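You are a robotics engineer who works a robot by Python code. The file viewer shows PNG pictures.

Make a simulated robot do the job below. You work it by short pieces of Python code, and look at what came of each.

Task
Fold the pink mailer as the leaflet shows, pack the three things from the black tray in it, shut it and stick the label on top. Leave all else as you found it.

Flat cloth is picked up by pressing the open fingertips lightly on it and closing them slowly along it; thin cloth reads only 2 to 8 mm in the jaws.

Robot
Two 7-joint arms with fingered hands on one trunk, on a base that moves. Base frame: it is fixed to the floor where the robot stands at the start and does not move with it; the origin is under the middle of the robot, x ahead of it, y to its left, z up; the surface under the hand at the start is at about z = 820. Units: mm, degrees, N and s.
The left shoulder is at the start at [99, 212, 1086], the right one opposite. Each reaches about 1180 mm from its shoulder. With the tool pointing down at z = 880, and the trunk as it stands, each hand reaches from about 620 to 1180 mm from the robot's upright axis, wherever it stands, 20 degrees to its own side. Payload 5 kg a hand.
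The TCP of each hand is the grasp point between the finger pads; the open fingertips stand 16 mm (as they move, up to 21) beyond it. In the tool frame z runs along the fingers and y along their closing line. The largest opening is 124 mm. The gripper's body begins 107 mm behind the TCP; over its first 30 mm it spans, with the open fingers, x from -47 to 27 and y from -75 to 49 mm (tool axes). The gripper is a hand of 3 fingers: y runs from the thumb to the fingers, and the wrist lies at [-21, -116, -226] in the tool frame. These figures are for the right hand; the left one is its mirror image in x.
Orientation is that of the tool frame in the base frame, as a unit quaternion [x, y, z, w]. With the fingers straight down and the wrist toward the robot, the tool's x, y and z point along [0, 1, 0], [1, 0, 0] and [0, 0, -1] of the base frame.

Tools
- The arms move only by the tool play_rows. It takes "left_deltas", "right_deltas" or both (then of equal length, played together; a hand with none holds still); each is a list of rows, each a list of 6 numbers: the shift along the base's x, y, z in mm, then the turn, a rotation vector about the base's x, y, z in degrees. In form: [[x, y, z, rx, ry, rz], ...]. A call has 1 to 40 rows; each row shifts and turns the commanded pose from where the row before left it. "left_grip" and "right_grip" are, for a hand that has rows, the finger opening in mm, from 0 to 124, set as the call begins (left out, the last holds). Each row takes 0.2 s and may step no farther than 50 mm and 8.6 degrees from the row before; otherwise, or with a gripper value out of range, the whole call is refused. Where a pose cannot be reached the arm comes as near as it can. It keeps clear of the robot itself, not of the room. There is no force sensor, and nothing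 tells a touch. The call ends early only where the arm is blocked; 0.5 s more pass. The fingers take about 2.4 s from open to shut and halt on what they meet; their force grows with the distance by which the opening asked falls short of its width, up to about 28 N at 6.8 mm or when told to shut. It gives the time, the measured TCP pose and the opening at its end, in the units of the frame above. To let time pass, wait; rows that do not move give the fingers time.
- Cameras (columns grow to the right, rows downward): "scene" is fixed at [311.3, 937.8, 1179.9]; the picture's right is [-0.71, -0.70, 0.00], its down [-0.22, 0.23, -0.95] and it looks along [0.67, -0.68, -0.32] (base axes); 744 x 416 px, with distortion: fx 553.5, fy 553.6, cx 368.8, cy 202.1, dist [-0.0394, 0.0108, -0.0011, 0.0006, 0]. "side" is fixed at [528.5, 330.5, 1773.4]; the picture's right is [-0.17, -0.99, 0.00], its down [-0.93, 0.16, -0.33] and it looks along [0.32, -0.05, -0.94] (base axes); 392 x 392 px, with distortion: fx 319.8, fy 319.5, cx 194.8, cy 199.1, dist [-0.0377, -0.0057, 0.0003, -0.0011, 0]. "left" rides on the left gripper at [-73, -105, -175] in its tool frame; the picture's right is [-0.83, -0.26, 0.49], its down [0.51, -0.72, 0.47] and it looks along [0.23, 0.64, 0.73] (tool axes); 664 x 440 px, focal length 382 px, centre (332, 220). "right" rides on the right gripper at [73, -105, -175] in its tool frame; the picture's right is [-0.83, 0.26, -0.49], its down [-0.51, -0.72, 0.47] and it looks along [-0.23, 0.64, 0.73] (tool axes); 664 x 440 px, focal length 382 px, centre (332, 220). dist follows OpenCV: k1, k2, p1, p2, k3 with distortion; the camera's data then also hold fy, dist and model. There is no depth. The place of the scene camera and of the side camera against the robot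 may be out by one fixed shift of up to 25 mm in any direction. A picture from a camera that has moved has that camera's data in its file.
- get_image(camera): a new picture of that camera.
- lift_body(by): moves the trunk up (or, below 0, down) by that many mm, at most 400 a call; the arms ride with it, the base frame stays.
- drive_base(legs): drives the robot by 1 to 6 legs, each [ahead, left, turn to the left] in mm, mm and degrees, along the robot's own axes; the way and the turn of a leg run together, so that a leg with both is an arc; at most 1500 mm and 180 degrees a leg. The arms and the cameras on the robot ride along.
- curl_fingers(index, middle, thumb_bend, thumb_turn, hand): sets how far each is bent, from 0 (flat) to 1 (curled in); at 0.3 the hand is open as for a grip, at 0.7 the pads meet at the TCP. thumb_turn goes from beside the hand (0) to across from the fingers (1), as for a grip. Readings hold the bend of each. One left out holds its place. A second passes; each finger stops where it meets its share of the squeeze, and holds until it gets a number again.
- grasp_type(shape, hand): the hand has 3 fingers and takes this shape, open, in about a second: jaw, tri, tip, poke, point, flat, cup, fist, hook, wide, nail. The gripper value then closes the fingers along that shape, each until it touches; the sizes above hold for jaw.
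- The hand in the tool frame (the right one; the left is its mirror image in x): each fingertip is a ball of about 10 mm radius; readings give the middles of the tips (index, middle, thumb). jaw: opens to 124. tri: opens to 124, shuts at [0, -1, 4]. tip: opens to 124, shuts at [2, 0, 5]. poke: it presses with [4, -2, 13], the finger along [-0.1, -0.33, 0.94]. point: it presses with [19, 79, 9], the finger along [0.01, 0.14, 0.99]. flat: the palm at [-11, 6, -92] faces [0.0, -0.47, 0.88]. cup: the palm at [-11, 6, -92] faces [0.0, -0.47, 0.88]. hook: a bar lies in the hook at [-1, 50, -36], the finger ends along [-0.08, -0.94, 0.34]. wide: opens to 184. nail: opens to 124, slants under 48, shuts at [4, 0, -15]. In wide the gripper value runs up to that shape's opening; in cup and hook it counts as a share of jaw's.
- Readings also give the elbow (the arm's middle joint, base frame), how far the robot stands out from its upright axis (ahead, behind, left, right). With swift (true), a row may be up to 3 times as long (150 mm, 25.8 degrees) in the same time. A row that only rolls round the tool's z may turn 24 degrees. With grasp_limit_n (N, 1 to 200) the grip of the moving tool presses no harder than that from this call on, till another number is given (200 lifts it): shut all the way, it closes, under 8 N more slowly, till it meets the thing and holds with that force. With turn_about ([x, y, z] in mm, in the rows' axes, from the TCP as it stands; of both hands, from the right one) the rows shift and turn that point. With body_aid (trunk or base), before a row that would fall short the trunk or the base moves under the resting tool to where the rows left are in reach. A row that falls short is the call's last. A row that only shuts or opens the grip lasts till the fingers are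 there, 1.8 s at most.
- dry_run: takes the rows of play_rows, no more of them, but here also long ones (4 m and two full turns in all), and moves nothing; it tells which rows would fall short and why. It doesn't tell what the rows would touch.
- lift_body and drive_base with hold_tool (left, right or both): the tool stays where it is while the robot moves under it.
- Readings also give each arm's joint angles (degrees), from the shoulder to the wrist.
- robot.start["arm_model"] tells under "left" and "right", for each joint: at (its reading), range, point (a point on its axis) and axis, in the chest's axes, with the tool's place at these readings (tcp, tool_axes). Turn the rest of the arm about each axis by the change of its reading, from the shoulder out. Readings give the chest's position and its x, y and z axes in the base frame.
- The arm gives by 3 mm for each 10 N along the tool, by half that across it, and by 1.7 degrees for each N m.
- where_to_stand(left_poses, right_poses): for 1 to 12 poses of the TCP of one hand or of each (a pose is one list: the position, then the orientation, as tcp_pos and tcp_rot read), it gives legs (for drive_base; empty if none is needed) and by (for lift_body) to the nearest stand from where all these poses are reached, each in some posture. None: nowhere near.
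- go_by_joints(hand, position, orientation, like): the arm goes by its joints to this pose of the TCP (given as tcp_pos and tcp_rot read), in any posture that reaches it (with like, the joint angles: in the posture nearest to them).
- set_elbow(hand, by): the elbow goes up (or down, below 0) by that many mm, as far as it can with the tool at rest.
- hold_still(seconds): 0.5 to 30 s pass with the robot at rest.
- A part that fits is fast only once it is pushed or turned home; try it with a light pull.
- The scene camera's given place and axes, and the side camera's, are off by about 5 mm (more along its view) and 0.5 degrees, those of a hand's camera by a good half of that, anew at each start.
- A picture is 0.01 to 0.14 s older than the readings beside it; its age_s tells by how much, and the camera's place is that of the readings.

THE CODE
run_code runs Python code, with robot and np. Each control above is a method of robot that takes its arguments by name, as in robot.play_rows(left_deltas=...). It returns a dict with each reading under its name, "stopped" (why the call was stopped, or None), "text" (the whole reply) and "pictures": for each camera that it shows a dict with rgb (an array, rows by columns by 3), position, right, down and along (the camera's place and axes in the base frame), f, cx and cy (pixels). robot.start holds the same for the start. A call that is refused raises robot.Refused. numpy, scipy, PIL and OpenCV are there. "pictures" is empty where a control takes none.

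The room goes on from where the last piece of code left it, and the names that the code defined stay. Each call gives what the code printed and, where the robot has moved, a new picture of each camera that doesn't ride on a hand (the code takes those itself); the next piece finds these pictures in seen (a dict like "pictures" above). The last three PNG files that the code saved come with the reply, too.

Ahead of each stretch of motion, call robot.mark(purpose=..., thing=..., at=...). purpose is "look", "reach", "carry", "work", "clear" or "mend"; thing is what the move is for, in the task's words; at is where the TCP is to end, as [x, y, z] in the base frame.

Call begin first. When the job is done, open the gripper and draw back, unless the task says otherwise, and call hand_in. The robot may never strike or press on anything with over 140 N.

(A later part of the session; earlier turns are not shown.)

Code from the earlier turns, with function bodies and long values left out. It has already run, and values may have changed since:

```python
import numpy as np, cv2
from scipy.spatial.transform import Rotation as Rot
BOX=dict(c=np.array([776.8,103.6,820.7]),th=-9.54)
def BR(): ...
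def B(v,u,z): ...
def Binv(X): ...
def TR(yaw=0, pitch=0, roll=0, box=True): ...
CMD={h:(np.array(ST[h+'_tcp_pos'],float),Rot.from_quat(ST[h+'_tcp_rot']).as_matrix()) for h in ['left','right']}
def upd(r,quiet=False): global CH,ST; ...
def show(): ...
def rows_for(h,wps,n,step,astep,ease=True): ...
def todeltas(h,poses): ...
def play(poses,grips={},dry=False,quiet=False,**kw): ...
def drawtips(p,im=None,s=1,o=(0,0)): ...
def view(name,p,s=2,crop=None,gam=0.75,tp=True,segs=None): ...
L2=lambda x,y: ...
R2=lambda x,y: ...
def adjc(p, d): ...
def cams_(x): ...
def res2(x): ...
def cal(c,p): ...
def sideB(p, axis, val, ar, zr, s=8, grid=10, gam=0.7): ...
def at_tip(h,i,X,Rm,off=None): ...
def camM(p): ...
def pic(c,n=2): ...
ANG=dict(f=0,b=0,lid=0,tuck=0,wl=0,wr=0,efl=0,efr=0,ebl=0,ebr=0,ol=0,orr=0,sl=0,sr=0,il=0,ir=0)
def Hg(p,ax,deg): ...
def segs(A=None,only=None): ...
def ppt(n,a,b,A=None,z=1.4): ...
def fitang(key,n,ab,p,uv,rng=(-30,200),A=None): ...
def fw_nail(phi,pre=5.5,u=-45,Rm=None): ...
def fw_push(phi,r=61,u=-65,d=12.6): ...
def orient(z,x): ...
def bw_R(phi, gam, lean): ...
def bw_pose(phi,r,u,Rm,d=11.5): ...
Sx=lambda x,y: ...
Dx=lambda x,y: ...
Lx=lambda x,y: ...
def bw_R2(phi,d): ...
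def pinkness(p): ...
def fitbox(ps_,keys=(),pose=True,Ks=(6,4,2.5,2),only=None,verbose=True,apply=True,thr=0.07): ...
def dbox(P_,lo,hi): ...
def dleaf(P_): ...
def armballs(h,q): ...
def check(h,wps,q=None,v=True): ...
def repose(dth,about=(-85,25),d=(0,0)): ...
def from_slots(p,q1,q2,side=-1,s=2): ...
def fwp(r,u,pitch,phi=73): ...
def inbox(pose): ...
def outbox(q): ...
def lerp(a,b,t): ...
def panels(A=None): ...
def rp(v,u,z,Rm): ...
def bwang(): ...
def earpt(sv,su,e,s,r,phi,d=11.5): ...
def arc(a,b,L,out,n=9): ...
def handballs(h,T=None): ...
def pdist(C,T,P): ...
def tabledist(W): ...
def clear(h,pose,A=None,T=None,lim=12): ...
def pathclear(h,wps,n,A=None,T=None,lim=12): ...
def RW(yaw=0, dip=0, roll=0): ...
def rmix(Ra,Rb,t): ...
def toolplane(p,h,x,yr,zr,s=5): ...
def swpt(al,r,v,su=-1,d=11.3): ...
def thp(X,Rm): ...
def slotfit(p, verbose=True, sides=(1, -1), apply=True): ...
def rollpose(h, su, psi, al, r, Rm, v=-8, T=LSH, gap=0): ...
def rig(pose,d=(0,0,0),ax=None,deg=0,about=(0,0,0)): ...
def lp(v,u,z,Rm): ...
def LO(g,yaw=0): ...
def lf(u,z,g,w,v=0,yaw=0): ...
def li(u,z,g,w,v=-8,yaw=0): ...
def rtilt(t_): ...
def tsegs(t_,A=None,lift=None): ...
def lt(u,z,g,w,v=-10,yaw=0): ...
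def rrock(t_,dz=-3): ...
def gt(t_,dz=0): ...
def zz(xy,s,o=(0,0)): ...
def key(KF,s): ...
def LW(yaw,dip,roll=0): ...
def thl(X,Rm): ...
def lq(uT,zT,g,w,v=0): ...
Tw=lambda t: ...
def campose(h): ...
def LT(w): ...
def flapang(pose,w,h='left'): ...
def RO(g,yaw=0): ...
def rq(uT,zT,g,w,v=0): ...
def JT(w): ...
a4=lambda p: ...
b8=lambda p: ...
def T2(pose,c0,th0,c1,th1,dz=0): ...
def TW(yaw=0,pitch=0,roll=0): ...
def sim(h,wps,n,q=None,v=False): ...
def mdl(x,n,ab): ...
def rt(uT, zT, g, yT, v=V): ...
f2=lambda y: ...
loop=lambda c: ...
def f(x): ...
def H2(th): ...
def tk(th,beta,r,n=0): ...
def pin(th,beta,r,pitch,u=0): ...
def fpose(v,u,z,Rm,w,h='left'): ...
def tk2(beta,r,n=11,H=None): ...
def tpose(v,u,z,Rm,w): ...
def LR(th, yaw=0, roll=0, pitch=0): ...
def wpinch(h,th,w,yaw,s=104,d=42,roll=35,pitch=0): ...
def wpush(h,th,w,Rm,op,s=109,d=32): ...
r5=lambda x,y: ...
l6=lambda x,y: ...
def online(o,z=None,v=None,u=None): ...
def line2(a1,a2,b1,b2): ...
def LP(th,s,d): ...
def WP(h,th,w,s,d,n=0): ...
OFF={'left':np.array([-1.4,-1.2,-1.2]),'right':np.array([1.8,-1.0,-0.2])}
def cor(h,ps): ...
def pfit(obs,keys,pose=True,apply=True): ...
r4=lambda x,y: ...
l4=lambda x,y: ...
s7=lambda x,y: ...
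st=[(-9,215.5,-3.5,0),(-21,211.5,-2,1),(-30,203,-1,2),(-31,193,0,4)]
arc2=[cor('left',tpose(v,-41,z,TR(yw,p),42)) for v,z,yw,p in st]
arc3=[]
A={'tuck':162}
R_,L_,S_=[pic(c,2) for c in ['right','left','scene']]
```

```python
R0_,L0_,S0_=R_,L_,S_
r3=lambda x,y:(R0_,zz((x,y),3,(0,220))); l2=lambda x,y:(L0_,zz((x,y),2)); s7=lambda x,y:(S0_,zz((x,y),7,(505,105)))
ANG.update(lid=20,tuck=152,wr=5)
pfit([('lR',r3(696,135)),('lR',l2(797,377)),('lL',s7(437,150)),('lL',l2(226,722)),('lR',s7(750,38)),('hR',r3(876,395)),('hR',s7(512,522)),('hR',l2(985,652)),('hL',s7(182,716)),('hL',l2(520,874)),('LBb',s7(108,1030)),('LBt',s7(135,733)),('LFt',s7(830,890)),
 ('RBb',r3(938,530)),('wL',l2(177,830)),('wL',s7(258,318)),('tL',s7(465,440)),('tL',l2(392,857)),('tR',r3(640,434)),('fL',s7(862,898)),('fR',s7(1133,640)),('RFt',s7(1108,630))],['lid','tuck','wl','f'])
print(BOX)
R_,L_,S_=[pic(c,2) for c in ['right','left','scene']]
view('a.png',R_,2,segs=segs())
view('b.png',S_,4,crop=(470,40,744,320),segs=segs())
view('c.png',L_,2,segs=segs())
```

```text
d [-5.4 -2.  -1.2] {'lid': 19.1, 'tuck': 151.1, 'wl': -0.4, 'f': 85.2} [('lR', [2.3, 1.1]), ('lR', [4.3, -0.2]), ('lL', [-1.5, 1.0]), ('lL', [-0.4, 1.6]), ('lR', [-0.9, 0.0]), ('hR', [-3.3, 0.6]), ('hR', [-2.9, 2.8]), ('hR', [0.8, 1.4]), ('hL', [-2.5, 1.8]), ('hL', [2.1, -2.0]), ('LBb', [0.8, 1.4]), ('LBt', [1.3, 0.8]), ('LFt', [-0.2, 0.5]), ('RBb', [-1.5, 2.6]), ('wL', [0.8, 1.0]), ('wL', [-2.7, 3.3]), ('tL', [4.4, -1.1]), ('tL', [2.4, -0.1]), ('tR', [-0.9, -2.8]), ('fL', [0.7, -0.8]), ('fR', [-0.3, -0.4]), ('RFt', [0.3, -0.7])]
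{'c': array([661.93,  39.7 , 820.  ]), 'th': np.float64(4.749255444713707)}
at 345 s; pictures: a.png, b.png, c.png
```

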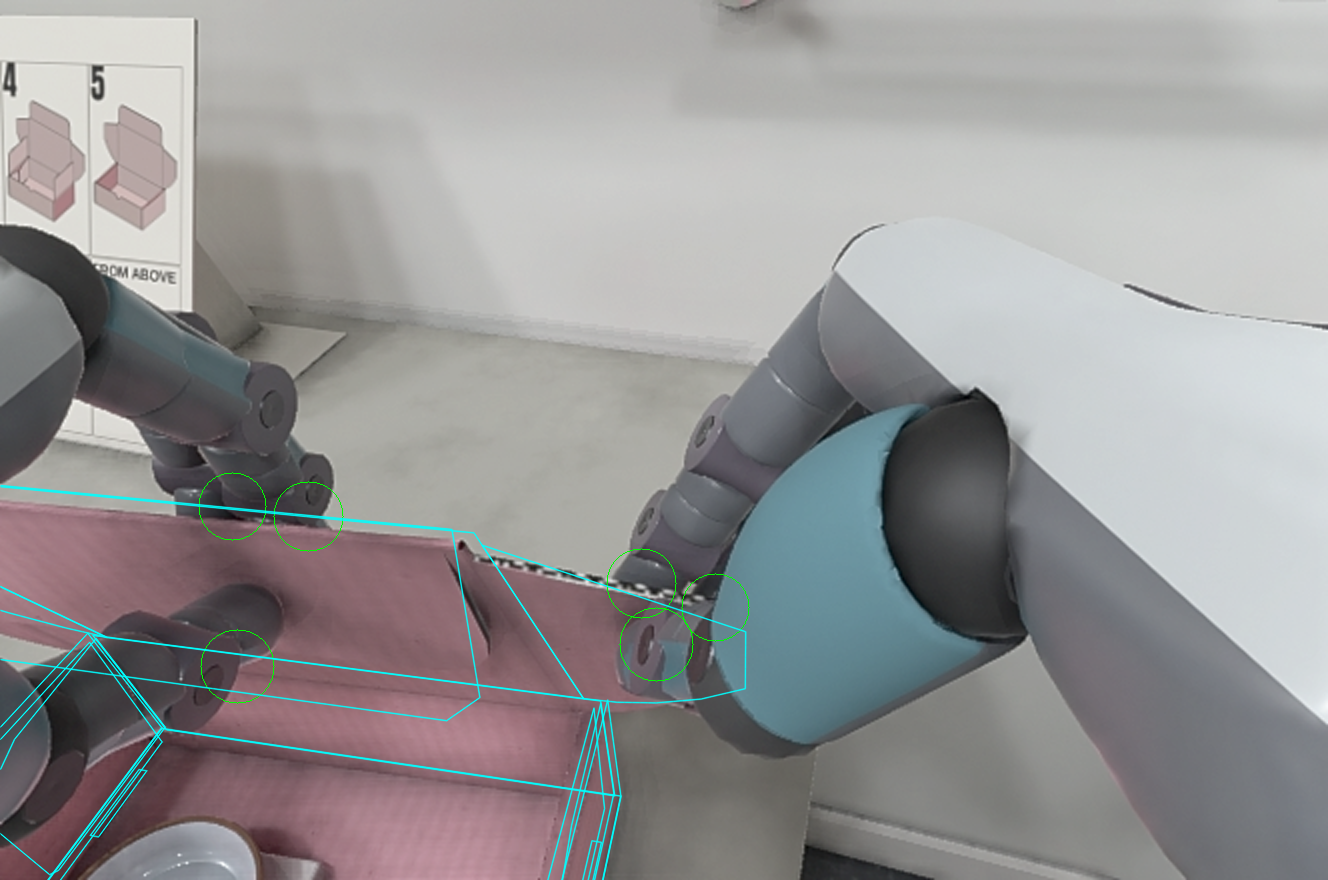

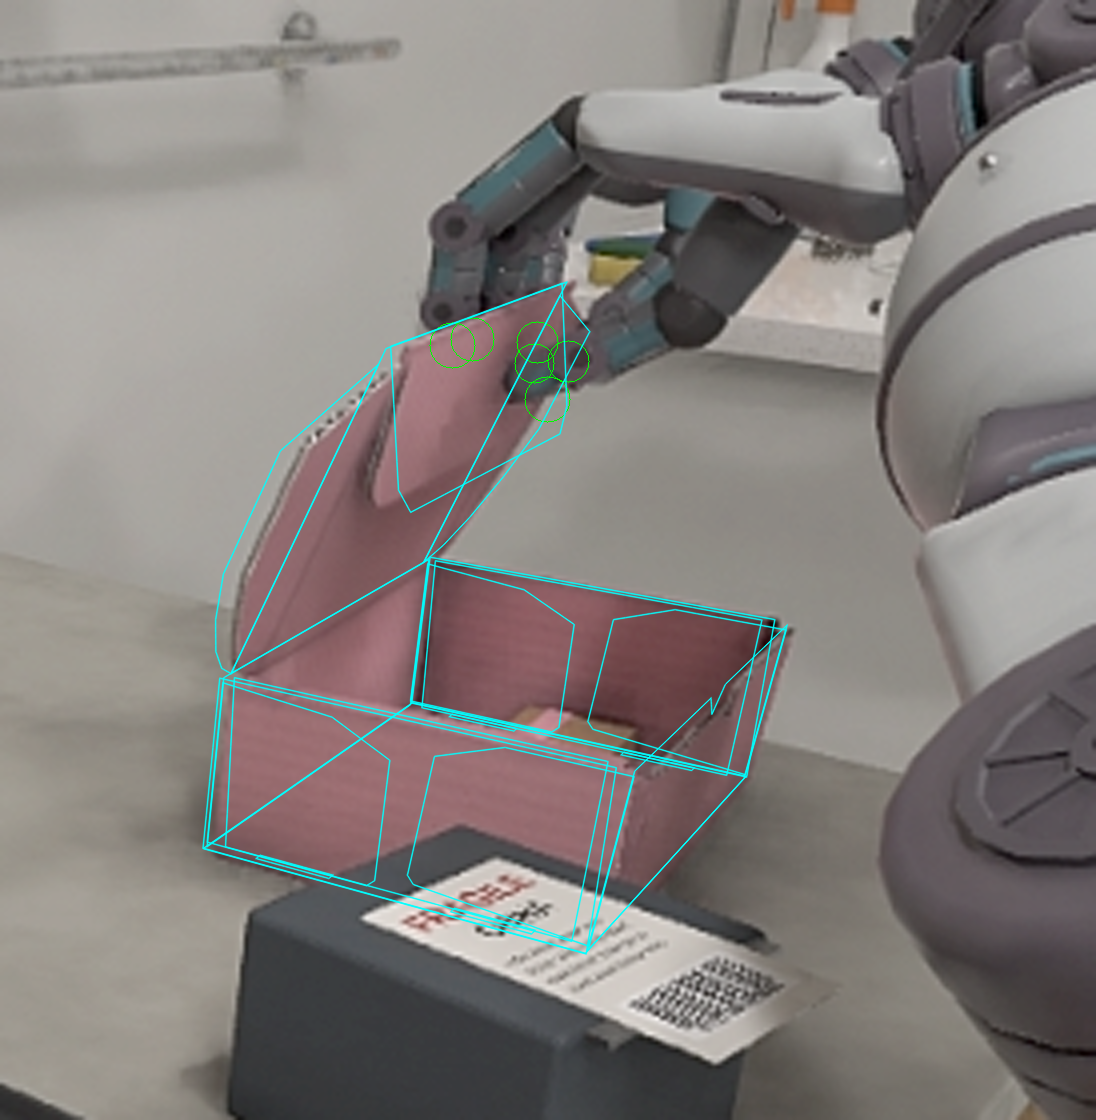

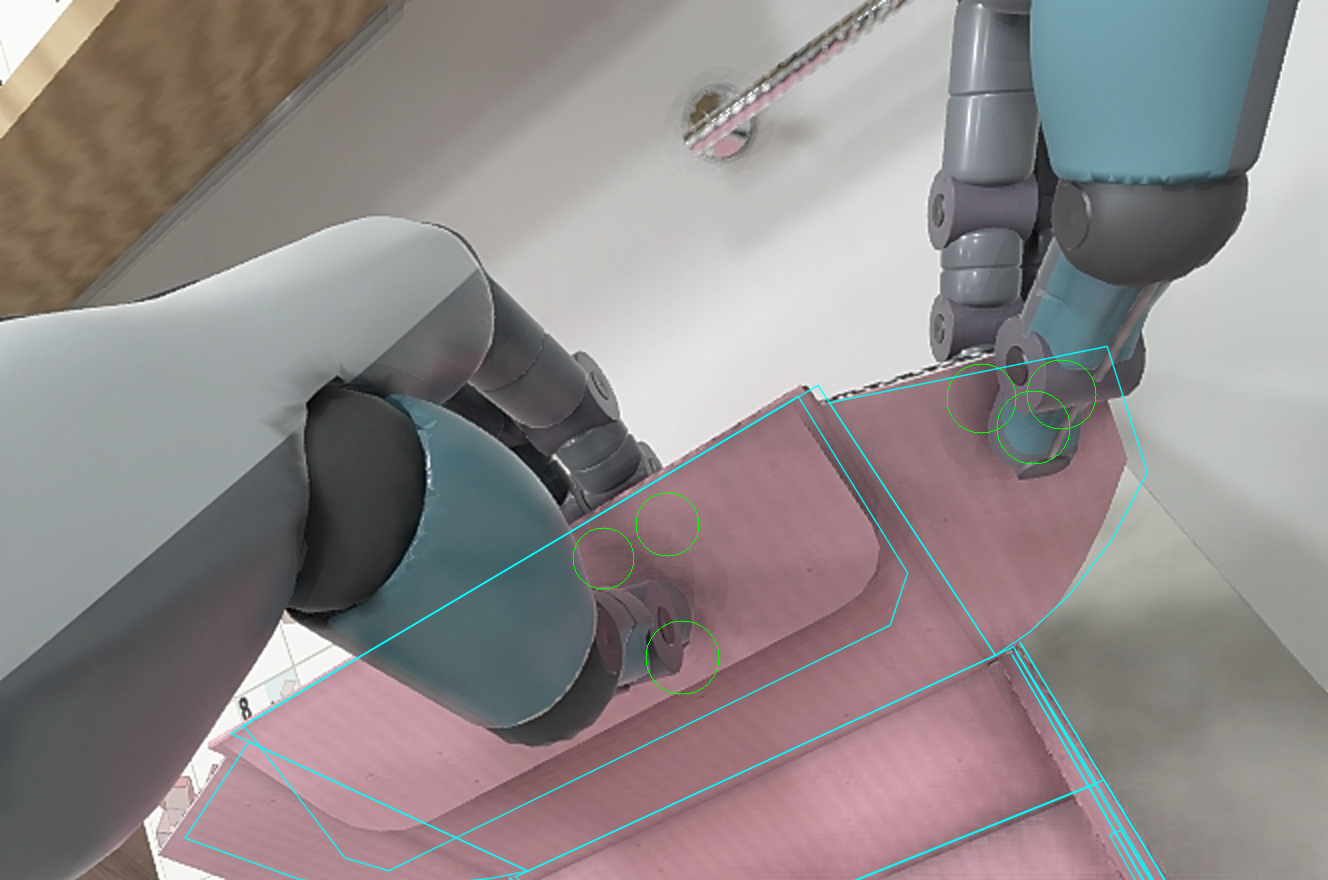

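```python
repose(1.3,about=(0,-150),d=(0,-1)); ANG.update(lid=21.5,tuck=170)
F0=Binv(CMD['left'][0]+CMD['left'][1]@[-8.7,17,4.6]); print(F0,Binv(CMD['right'][0]),BOX)
rel=[fpose(F0[0]+dv,F0[1],F0[2]+dz,TR(0,p),w) for dv,dz,p,w in [(1,0,30,18),(1,1,24,28),(1,3,18,38),(2,8,12,47),(4,22,8,50)]]
pl=cor('left',wpinch('left',77,1,1))
wps=[fpose(F0[0]+8,F0[1]+25,F0[2]+62,TR(0,10,-3),50),(B(42,95,270),LR(77,0,-20)),(pl[0]-pl[1][:,2]*62,pl[1]),pl]
c0=CMD['left']; CMD['left']=rel[-1]; go=rows_for('left',wps,11,40,7.5); CMD['left']=c0
for k,ps in enumerate(rel+go):
    print(k,Binv(ps[0]).round(),[clear('left',ps,{'lid':l,'tuck':t},JT(50 if k>3 else [18,28,38,47][k]),8) for l,t in ([(21,90),(13,90),(13,75)] if k>3 else [(21,[160,140,120,100][k])])])
check('left',go[::3]+go[-1:])
pr0=CMD['right']; prt=(pr0[0]+BR()@[10,0,2.5],pr0[1]); print(Binv(prt[0]),Binv(wpinch('right',78,7,7,d=44)[0]))
rr=[pr0]*5+rows_for('right',[prt],4,40,7.5); rr+= [rr[-1]]*(len(rel+go)-len(rr))
play({'left':rel+go,'right':rr},dry=True)
```

```text
[ 45.75 -45.9  193.7 ] [  45.12 -149.83  182.64] {'c': array([658.64,  38.39, 820.  ]), 'th': np.float64(6.049255444713707)}
0 [ 28. -37. 188.] [{'lid': ('ix8', 2), 'tuck': ('th8', 1)}]
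1 [ 23. -37. 189.] [{'lid': ('md8', 3), 'tuck': ('th8', -3)}]
2 [ 18. -37. 192.] [{'lid': ('ix8', 3), 'tuck': ('th8', -8)}]
3 [ 14. -37. 199.] [{'lid': ('ix8', 6), 'tuck': ('th8', -9)}]
4 [ 14. -37. 215.] [{'tuck': ('th8', -4)}, {'lid': ('ix8', -7), 'tuck': ('th8', -10)}, {'lid': ('ix8', -7), 'tuck': ('md8', -3)}]
5 [ 16. -27. 232.] [{}, {'lid': ('md8', 2), 'tuck': ('md8', 2)}, {'lid': ('md8', 2), 'tuck': ('th8', -8)}]
6 [ 20.  -7. 255.] [{}, {}, {}]
7 [ 27.  25. 259.] [{}, {}, {}]
8 [ 33.  56. 264.] [{}, {}, {}]
9 [ 40.  87. 269.] [{}, {}, {}]
10 [ 42. 117. 261.] [{}, {}, {}]
11 [ 42. 147. 248.] [{}, {}, {}]
12 [ 42. 177. 236.] [{}, {}, {}]
13 [ 45. 177. 216.] [{}, {}, {}]
14 [ 51. 162. 194.] [{'wl': ('th8', 8)}, {}, {}]
15 [ 53. 153. 182.] [{}, {}, {}]
[ 16. -27. 232.] [  67.   23.  -48.  122.   14. -107.   59.] err 0.0 elb [ 399.  373. 1016.] {}
[ 33.  56. 264.] [ 60.  33. -34. 127.  25. -93.  58.] err 0.0 elb [ 335.  459. 1008.] {}
[ 42. 147. 248.] [ 43.  42. -15. 127.  39. -71.  53.] err 0.0 elb [222. 528. 988.] {}
[ 51. 162. 194.] [ 34.  42. -12. 122.  43. -59.  49.] err 0.0 elb [174. 528. 966.] {}
[ 53. 153. 182.] [ 34.  41. -13. 121.  41. -58.  49.] err 0.0 elb [175. 520. 959.] {}
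[  55.12 -149.83  185.14] [  49.86 -154.23  180.65]
every row is in reach
left fingertips at the last pose, as now bent (base frame): [[712.0, 189.0, 1007.0], [712.0, 208.0, 994.0], [689.0, 194.0, 1000.0]]
right fingertips at the last pose, as now bent (base frame): [[734.0, -98.0, 1007.0], [741.0, -117.0, 993.0], [719.0, -105.0, 998.0]]
at 345 s; pictures: scene, side
```

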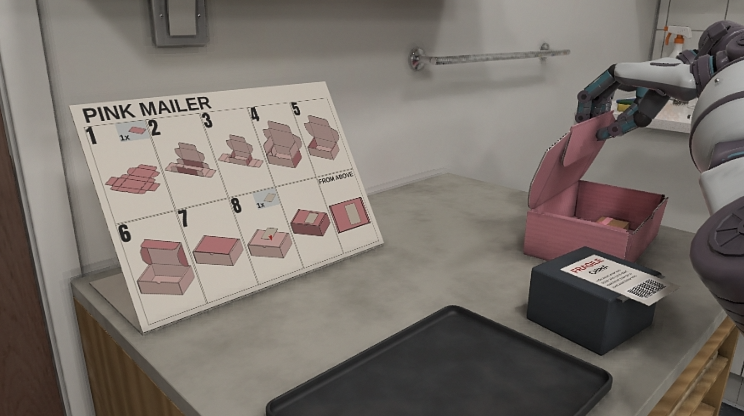

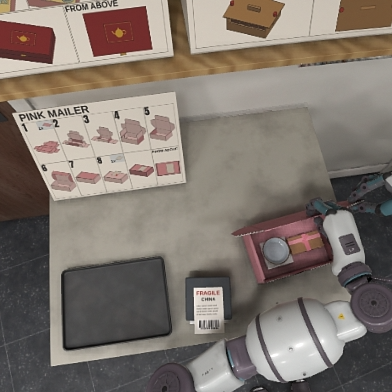

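```python
wps=[fpose(F0[0]+8,F0[1]+6,F0[2]+62,TR(0,10,-2),50),(B(42,90,272),LR(77,0,-20)),(pl[0]-pl[1][:,2]*62,pl[1]),pl]
CMD['left']=rel[-1]; go=rows_for('left',wps,11,40,7.5); CMD['left']=c0
prt=(pr0[0]+BR()@[7,-1,0.5],pr0[1])
rr=[pr0]*6+rows_for('right',[prt],3,40,7.5); rr+= [rr[-1]]*(len(rel+go)-len(rr))
robot.mark(purpose='reach',thing='left wing of the pink mailer lid',at=pl[0].tolist())
play({'left':rel+go,'right':rr},{'left':50})
R_,L_,S_=[pic(c,2) for c in ['right','left','scene']]
ANG.update(lid=13,tuck=90)
view('a.png',R_,2,segs=segs())
view('b.png',S_,4,crop=(470,40,744,320),segs=segs())
view('c.png',L_,2,segs=segs())
```

```text
t 348.9
left box [ 53.6 151.5 182.9] err [ 0.1 -1.8  0.8] [ 0.1 -0.2 -0.1] w 50.1 tips [[87.0, 142.5, 191.2], [91.0, 162.4, 178.1], [18.8, 148.6, 171.3]] elb [174.0, 533.5, 973.2] q [35.0, 44.0, -15.0, 121.0, 41.0, -56.0, 51.0]
right box [  54.4 -152.1  182.7] err [ 2.3 -1.2 -0.4] [-0.2 -0.1 -0.1] w 0.2 tips [[62.8, -139.9, 187.0], [61.4, -163.9, 171.0], [44.7, -144.5, 181.8]] elb [262.5, -517.5, 998.9] q [50.0, 42.0, -31.0, 115.0, 43.0, -57.0, 56.0]
at 349 s; pictures: scene, side, a.png, b.png, c.png
```

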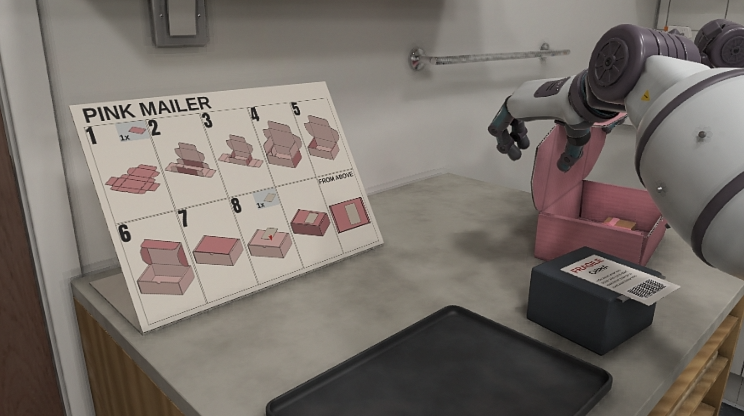

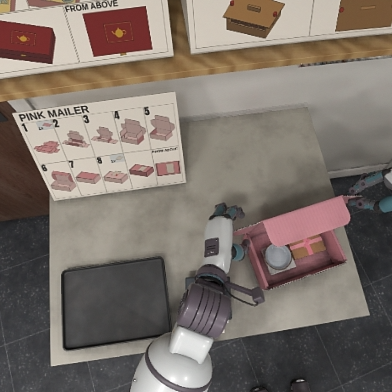

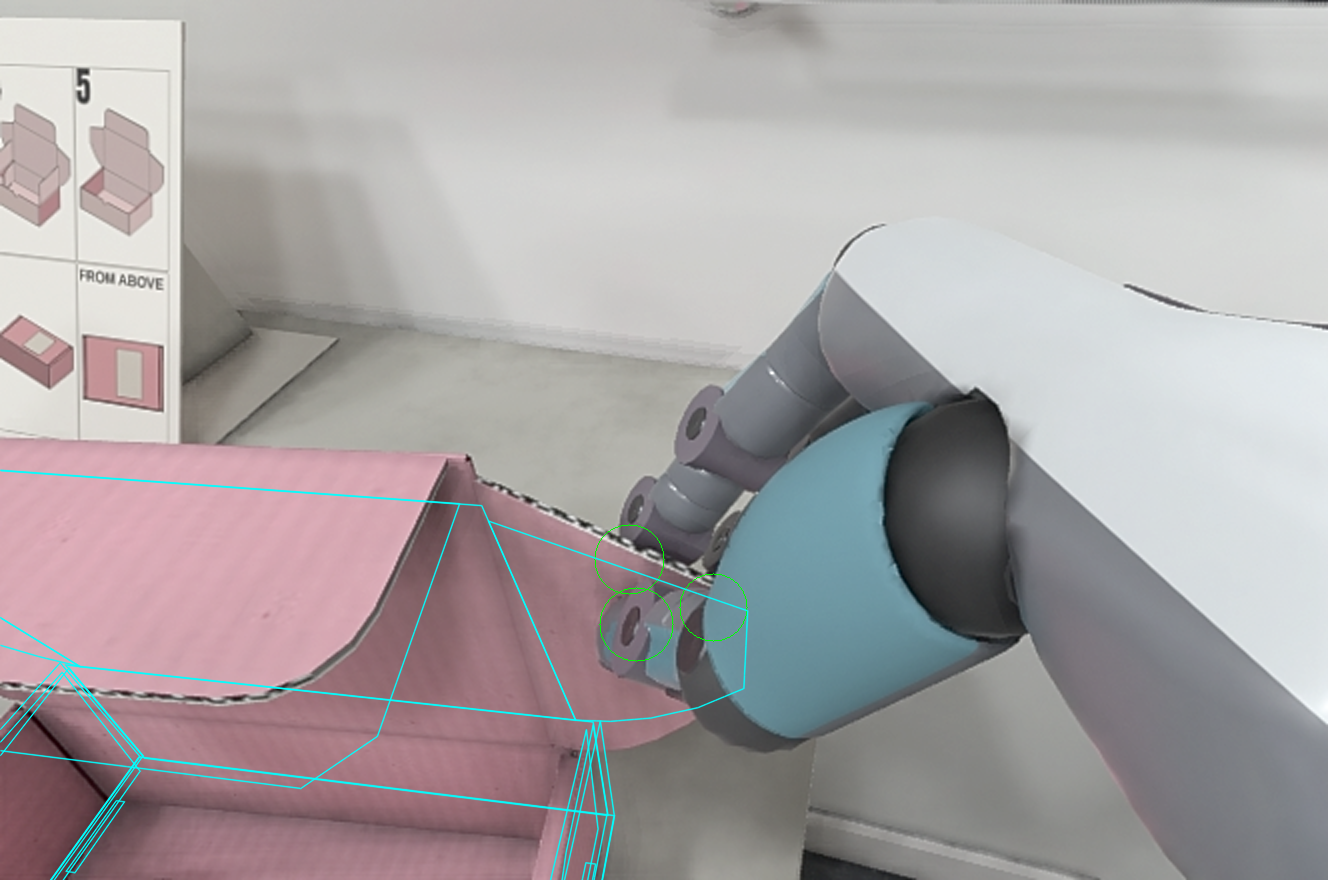

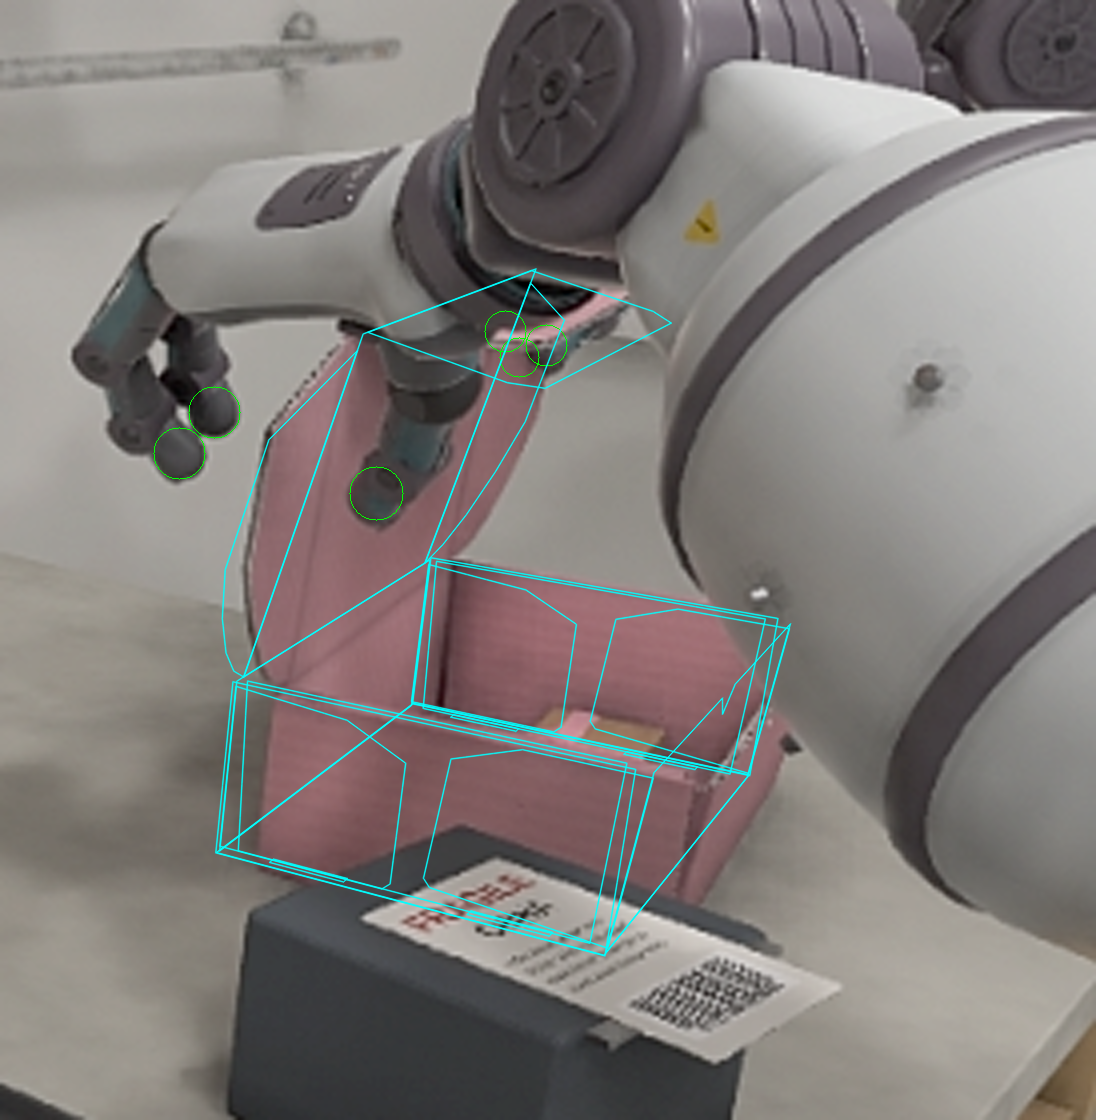

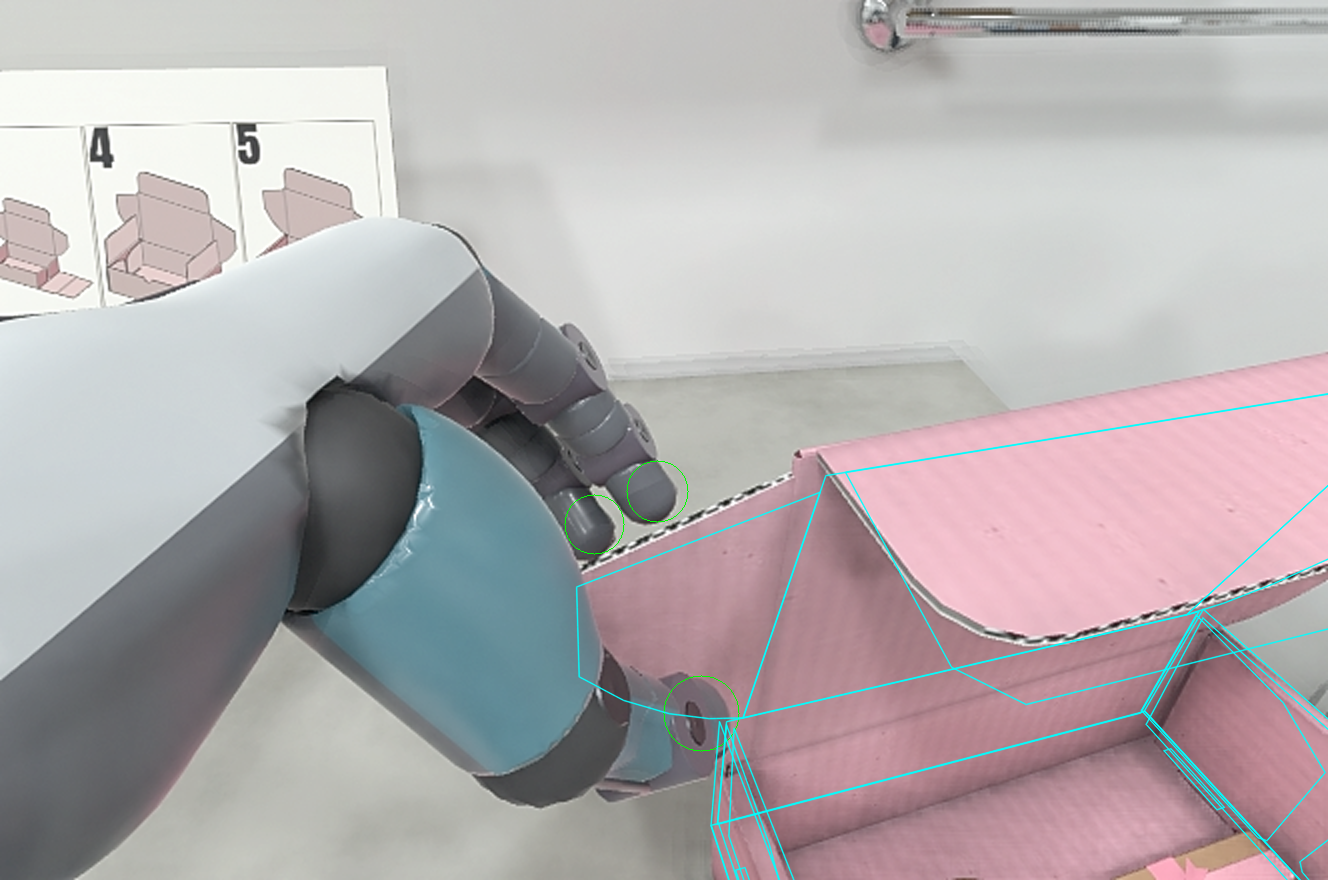

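```python
r2=lambda x,y:(R_,zz((x,y),2)); l2=lambda x,y:(L_,zz((x,y),2)); s4=lambda x,y:(S_,zz((x,y),4,(470,40)))
ANG.update(lid=3,tuck=88)
pfit([('lR',r2(467,458)),('lL',l2(797,455)),('hR',r2(553,747)),('hL',l2(750,762)),('hL',s4(284,684)),('hR',s4(449,565)),('LBb',s4(258,870)),('LBt',s4(273,690)),('LFt',s4(693,785)),
 ('wL',s4(266,434)),('wL',l2(584,568)),('tL',l2(1030,640)),('tR',r2(235,699))],['lid','tuck','wl'])
x=fitbox([R_,L_],keys=['lid','tuck','wr','wl'],only=['lid','tuck','wr','wl'],pose=False,Ks=(3,2.5,2),apply=False)
print(BOX); show()
view('a.png',R_,2,segs=segs())
view('b.png',pic('side'),5,crop=(200,150,392,330),segs=segs())
view('c.png',L_,2,segs=segs())
```

```text
d [-14.9   1.4   1.6] {'lid': 3.8, 'tuck': 90.9, 'wl': -1.5} [('lR', [2.1, 0.8]), ('lL', [0.9, -0.3]), ('hR', [-2.2, 1.6]), ('hL', [0.8, 0.8]), ('hL', [1.3, 1.9]), ('hR', [-0.2, 2.9]), ('LBb', [-2.3, 0.3]), ('LBt', [-0.8, 2.7]), ('LFt', [-3.2, -0.6]), ('wL', [-1.1, -0.0]), ('wL', [-7.1, 3.6]), ('tL', [2.9, -0.2]), ('tR', [4.0, -0.2])]
fit d [0. 0. 0.] {'lid': 2.9, 'tuck': 106.6, 'wr': 14.3, 'wl': 2.8} n 123 med 0.5
{'c': array([643.72,  39.76, 820.  ]), 'th': np.float64(7.646210484526932)}
t 348.9
left box [ 72.4 146.6 182.9] err [ 0.1 -1.8  0.8] [ 0.1 -0.2 -0.1] w 50.1 tips [[105.5, 136.6, 191.2], [110.1, 156.5, 178.1], [37.5, 144.7, 171.3]] elb [174.0, 533.5, 973.2] q [35.0, 44.0, -15.0, 121.0, 41.0, -56.0, 51.0]
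right box [  64.8 -156.9  182.7] err [ 2.3 -1.3 -0.4] [-0.2 -0.1 -0.1] w 0.2 tips [[73.4, -145.0, 187.0], [71.4, -168.9, 171.0], [55.2, -149.0, 181.8]] elb [262.5, -517.5, 998.9] q [50.0, 42.0, -31.0, 115.0, 43.0, -57.0, 56.0]
at 349 s; pictures: a.png, b.png, c.png
```

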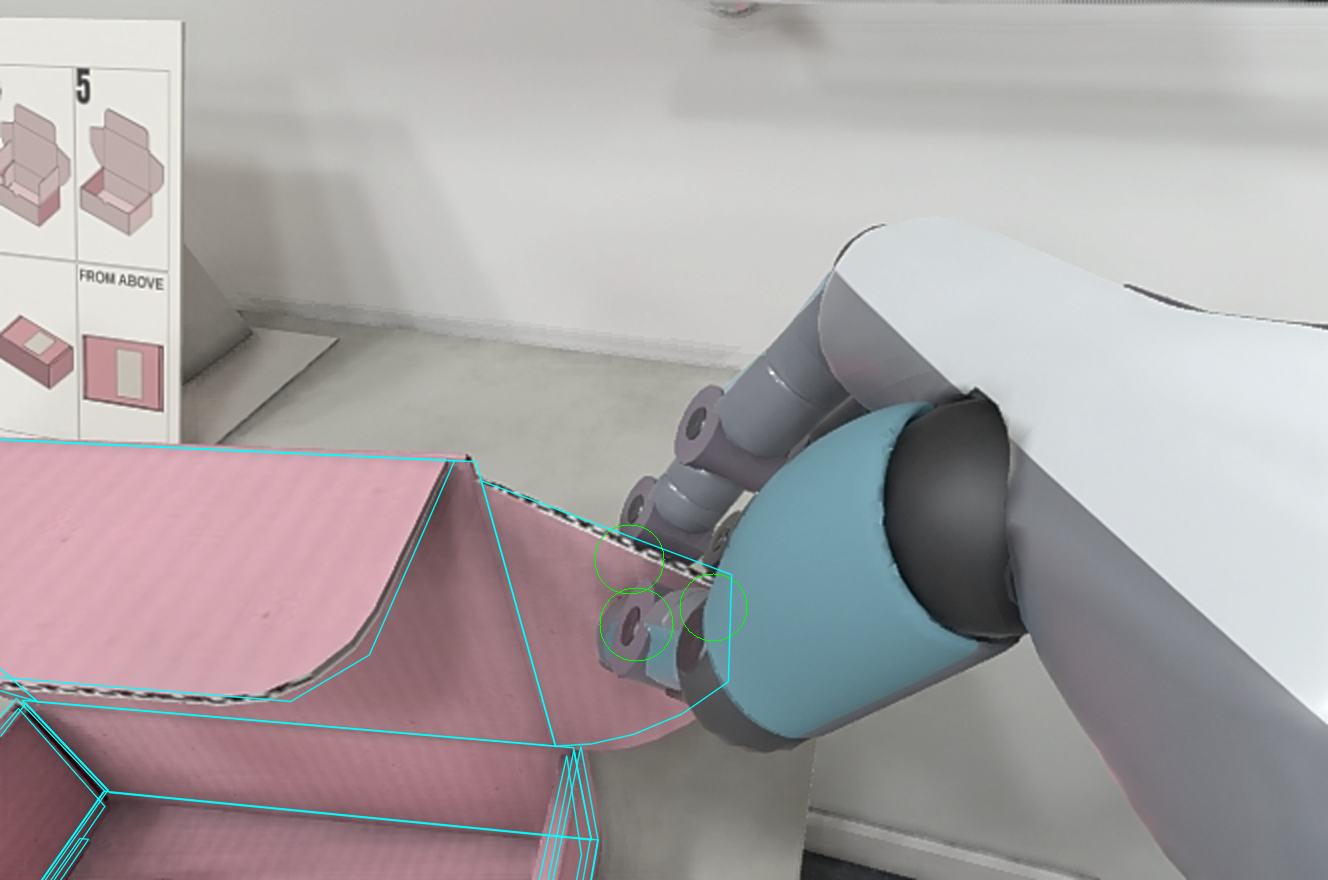

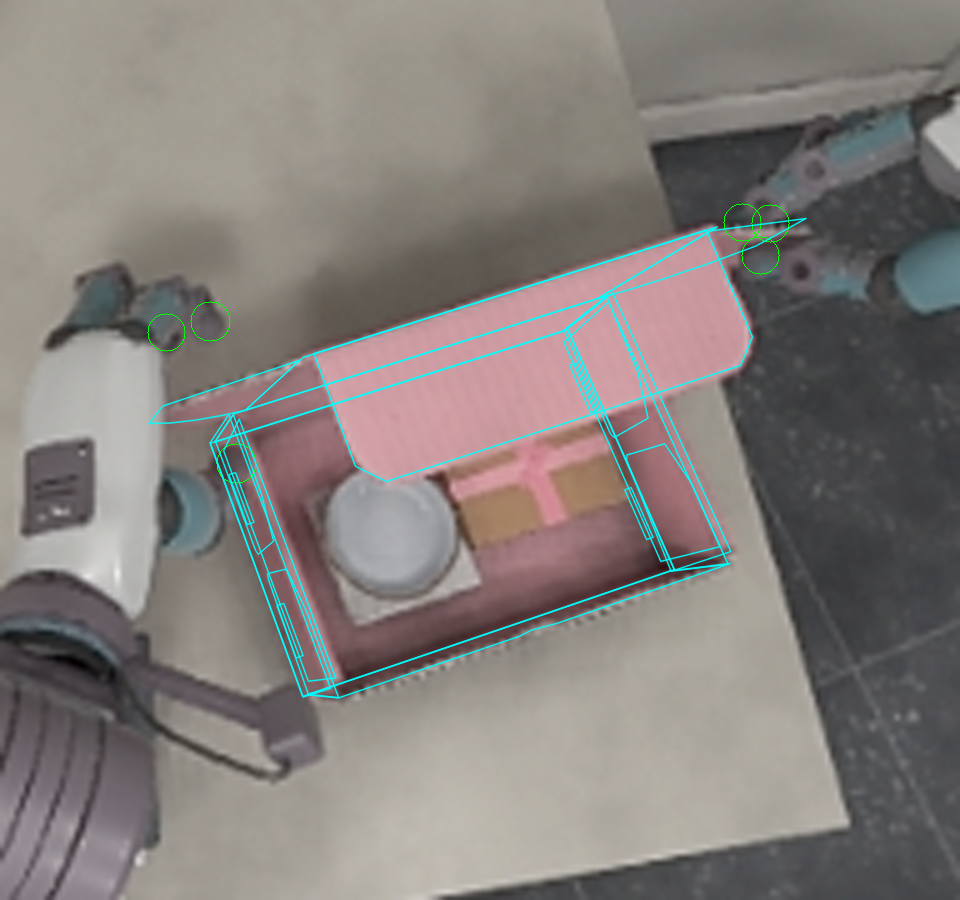

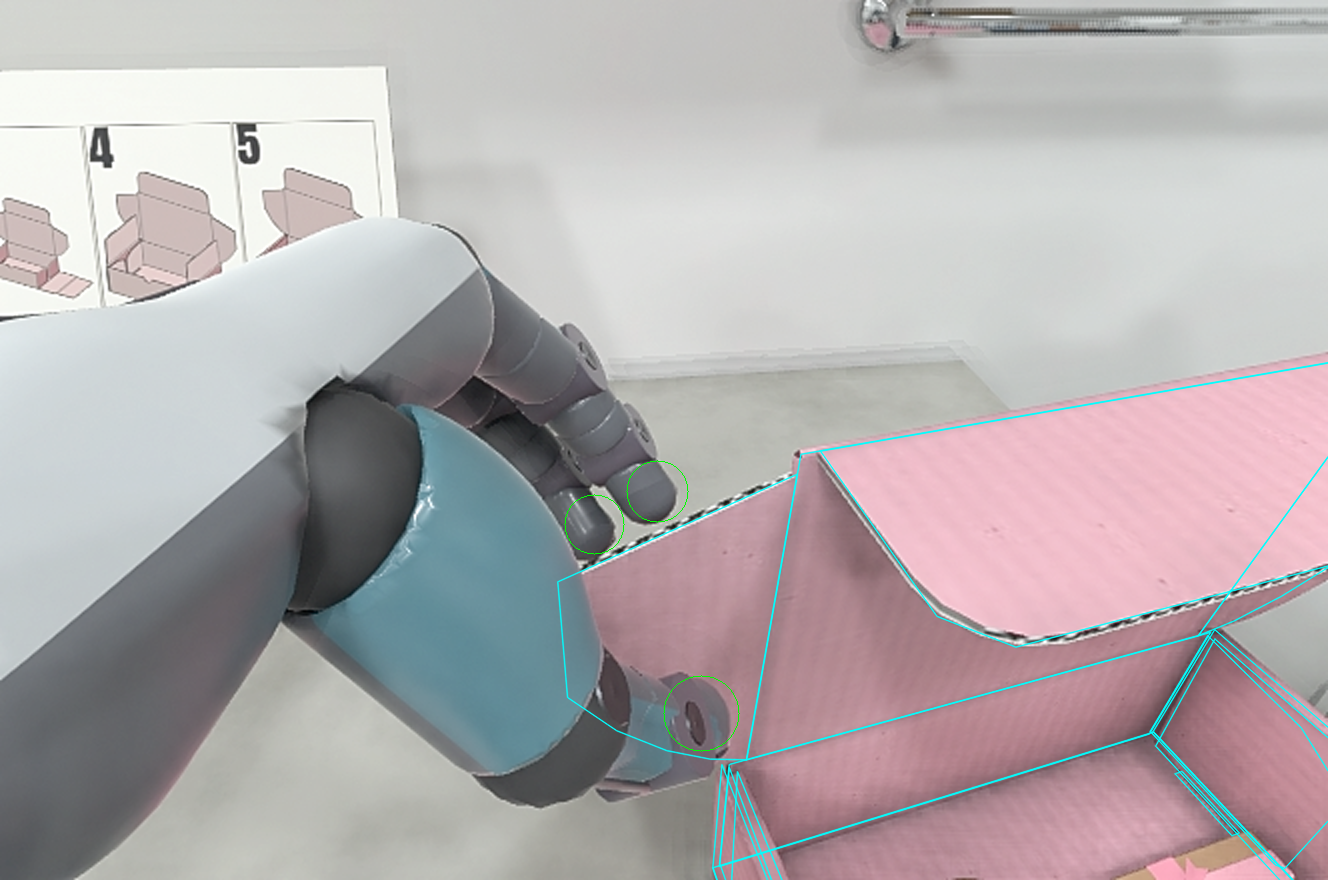

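```python
ANG.update(wr=8,wl=0,lid=3.8)
OFF['left']=np.array([0,-1.5,0]); OFF['right']=np.array([2.,-1.2,-0.4])
Rr0=CMD['right'][1]; print('right rel',np.degrees(Rot.from_matrix(Rr0@LR(86,-9,35).T).as_rotvec()).round(1), Binv(cor('right',wpinch('right',86,7,9,s=103,d=46.5))[0]).round(1),Binv(CMD['right'][0]).round(1))
pl=cor('left',wpinch('left',86,1,3,s=103,d=44)); pl=(pl[0],rmix(CMD['left'][1],pl[1],0.6)) if False else pl
print(Binv(pl[0]).round(1),Binv(CMD['left'][0]).round(1),np.degrees(Rot.from_matrix(pl[1]@CMD['left'][1].T).magnitude()))
sched=[(86,8,0.1),(86,16,.25),(85.5,25,.4),(85,35,.55),(84,46,.69),(83,57,.81),(82.5,67,.92),(82,74,1)]
RL=[cor('left',wpinch('left',t,w,3+f*45,s=103,d=44)) for t,w,f in sched]
RR=[cor('right',wpinch('right',t,7+w*67/74,9+f*46,s=103,d=46.5)) for t,w,f in sched]
for (t,w,f),a,b in zip(sched,RL,RR):
    A={'lid':90-t,'wl':w,'wr':7+w*67/74}
    print(w,Binv(a[0]).round(),Binv(b[0]).round(),{k:v for k,v in clear('left',a,A,JT(3),15).items() if k!='wl'},{k:v for k,v in clear('right',b,A,JT(3),15).items() if k!='wr'})
def gap(a,b,Ta=None,Tb=None):
    C1,r1,n1=handballs('left',Ta); C2,r2_,n2=handballs('right',Tb); W1=a[0]+C1@a[1].T; W2=b[0]+C2@b[1].T
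    D=np.linalg.norm(W1[:,None]-W2[None],axis=2)-r1[:,None]-r2_[None]; i,j=np.unravel_index(D.argmin(),D.shape); return n1[i],n2[j],round(D[i,j])
print(gap(RL[-1],RR[-1],JT(3),JT(3)))
qL=check('left',RL[1::3]); qR=check('right',RR[1::3])
play({'left':[pl,pl]+RL,'right':[CMD['right']]*2+RR},dry=True) if np.degrees(Rot.from_matrix(pl[1]@CMD['left'][1].T).magnitude())<8.5 else play({'left':rows_for('left',[pl],2,40,7.5)+RL,'right':[CMD['right']]*2+RR},dry=True)
```

```text
right rel [-0.3 -5.2 -0.3] [  62.5 -155.2  182.9] [  62.5 -155.6  183.1]
[ 69.7 156.1 182.9] [ 72.4 148.4 182.1] 9.688185631358925
8 [ 64. 156. 182.] [  57. -154.  182.] {} {}
16 [ 58. 154. 182.] [  51. -152.  182.] {} {}
25 [ 50. 152. 181.] [  44. -149.  181.] {} {}
35 [ 42. 148. 180.] [  36. -145.  181.] {} {}
46 [ 34. 142. 179.] [  28. -139.  179.] {} {}
57 [ 27. 135. 178.] [  22. -133.  178.] {} {}
67 [ 22. 129. 177.] [  17. -126.  177.] {} {'tuck': ('th5', 15)}
74 [ 19. 123. 176.] [  15. -121.  176.] {'tuck': ('th5', 13)} {'tuck': ('th5', 11)}
('cam', 'cam', 83)
[ 58. 154. 182.] [ 35.  39. -14. 126.  31. -73.  68.] err 0.0 elb [183. 505. 949.] {}
[ 34. 142. 179.] [ 32.  29. -17. 133.   5. -85.  83.] err 0.0 elb [169. 436. 898.] {}
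[ 19. 123. 176.] [ 31.  21. -23. 134. -14. -93.  92.] err 0.0 elb [170. 375. 870.] {}
[  51. -152.  182.] [ 48.  38. -29. 120.  33. -68.  70.] err 0.0 elb [ 259. -494.  979.] {}
[  28. -139.  179.] [ 42.  30. -30. 127.   8. -82.  88.] err 0.0 elb [ 238. -437.  926.] {}
[  15. -121.  176.] [ 40.  23. -34. 129.  -9. -91.  97.] err 0.0 elb [ 233. -381.  895.] {}
every row is in reach
left fingertips at the last pose, as now bent (base frame): [[673.0, 186.0, 1000.0], [659.0, 198.0, 984.0], [629.0, 133.0, 989.0]]
right fingertips at the last pose, as now bent (base frame): [[690.0, -76.0, 1000.0], [674.0, -91.0, 983.0], [674.0, -68.0, 996.0]]
at 349 s; pictures: scene, side
```

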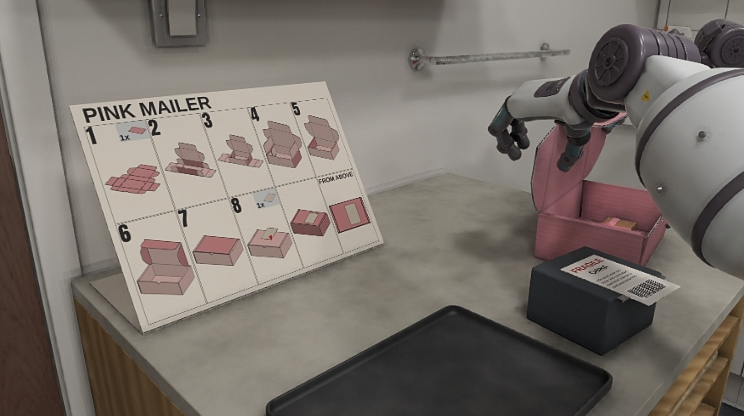

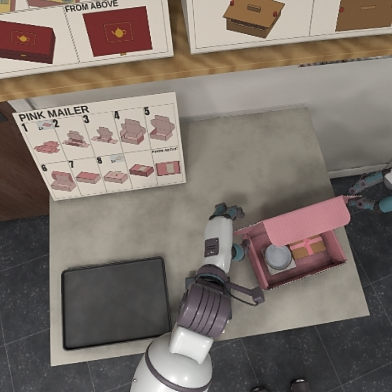

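```python
def wpin(h,th,w,yaw,tho,s,d):
    sg=1 if h=='left' else -1; Rm=LR(tho,sg*yaw,-sg*35); return cor(h,(WP(h,th,w,s,d)-Rm@[0,0,4.5],Rm))
pl=wpin('left',86,0,0,78,103,42); print(np.degrees(Rot.from_matrix(pl[1]@CMD['left'][1].T).magnitude()))
sched=[(86,7,0.1),(86,15,.24),(85.5,24,.38),(85,34,.52),(84,45,.66),(83,56,.8),(82.5,66,.92),(82,72,1)]
RL=[wpin('left',t,w,f*55,78,103,42) for t,w,f in sched]
RR=[wpin('right',t,7+w*65/72,9+f*51,81,103,46.5) for t,w,f in sched]
A={'lid':8,'wl':72,'wr':72}
print(clear('left',RL[-1],A,JT(3),15),clear('right',RR[-1],A,JT(3),15),gap(RL[-1],RR[-1],JT(3),JT(3)))
check('left',RL[3::4]); check('right',RR[3::4])
robot.mark(purpose='reach',thing='left wing of the pink mailer lid',at=pl[0].tolist())
play({'left':[pl,pl]},{'left':0},quiet=True)
play({'left':[pl]},{'left':0})
L_=pic('left'); view('c.png',L_,2,segs=segs())
```

```text
1.1966331987899503
{'tuck': ('th5', 11), 'wl': ('ix8', -1)} {'tuck': ('th5', 9), 'wr': ('ix8', -4)} ('cam', 'cam', 65)
[ 44. 147. 180.] [ 27.  26. -11. 132.   6. -74.  74.] err 0.0 elb [140. 419. 882.] {}
[ 21. 124. 176.] [ 27.  11. -20. 134. -27. -89.  89.] err 0.0 elb [138. 292. 841.] {}
[  37. -145.  180.] [ 40.  31. -26. 126.  11. -74.  81.] err 0.0 elb [ 223. -441.  921.] {}
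[  15. -122.  176.] [ 38.  18. -32. 129. -16. -93.  96.] err 0.0 elb [ 218. -340.  875.] {}
t 350.7
left box [ 69.8 153.1 181.9] err [-0.3 -1.  -1. ] [-0.1 -0.   0.2] w 0.1 tips [[79.7, 143.2, 183.7], [78.9, 162.8, 168.9], [59.7, 150.4, 175.1]] elb [175.8, 535.7, 976.5] q [35.0, 44.0, -14.0, 122.0, 42.0, -57.0, 52.0]
right box [  63.8 -155.8  181.8] err [ 1.3 -0.3 -1.3] [-0.2 -0.2 -0.1] w 0.2 tips [[71.6, -151.9, 181.7], [69.6, -168.4, 170.9], [54.7, -152.3, 178.6]] elb [260.6, -513.4, 999.1] q [50.0, 41.0, -31.0, 115.0, 43.0, -57.0, 56.0]
at 351 s; pictures: scene, side, c.png
```

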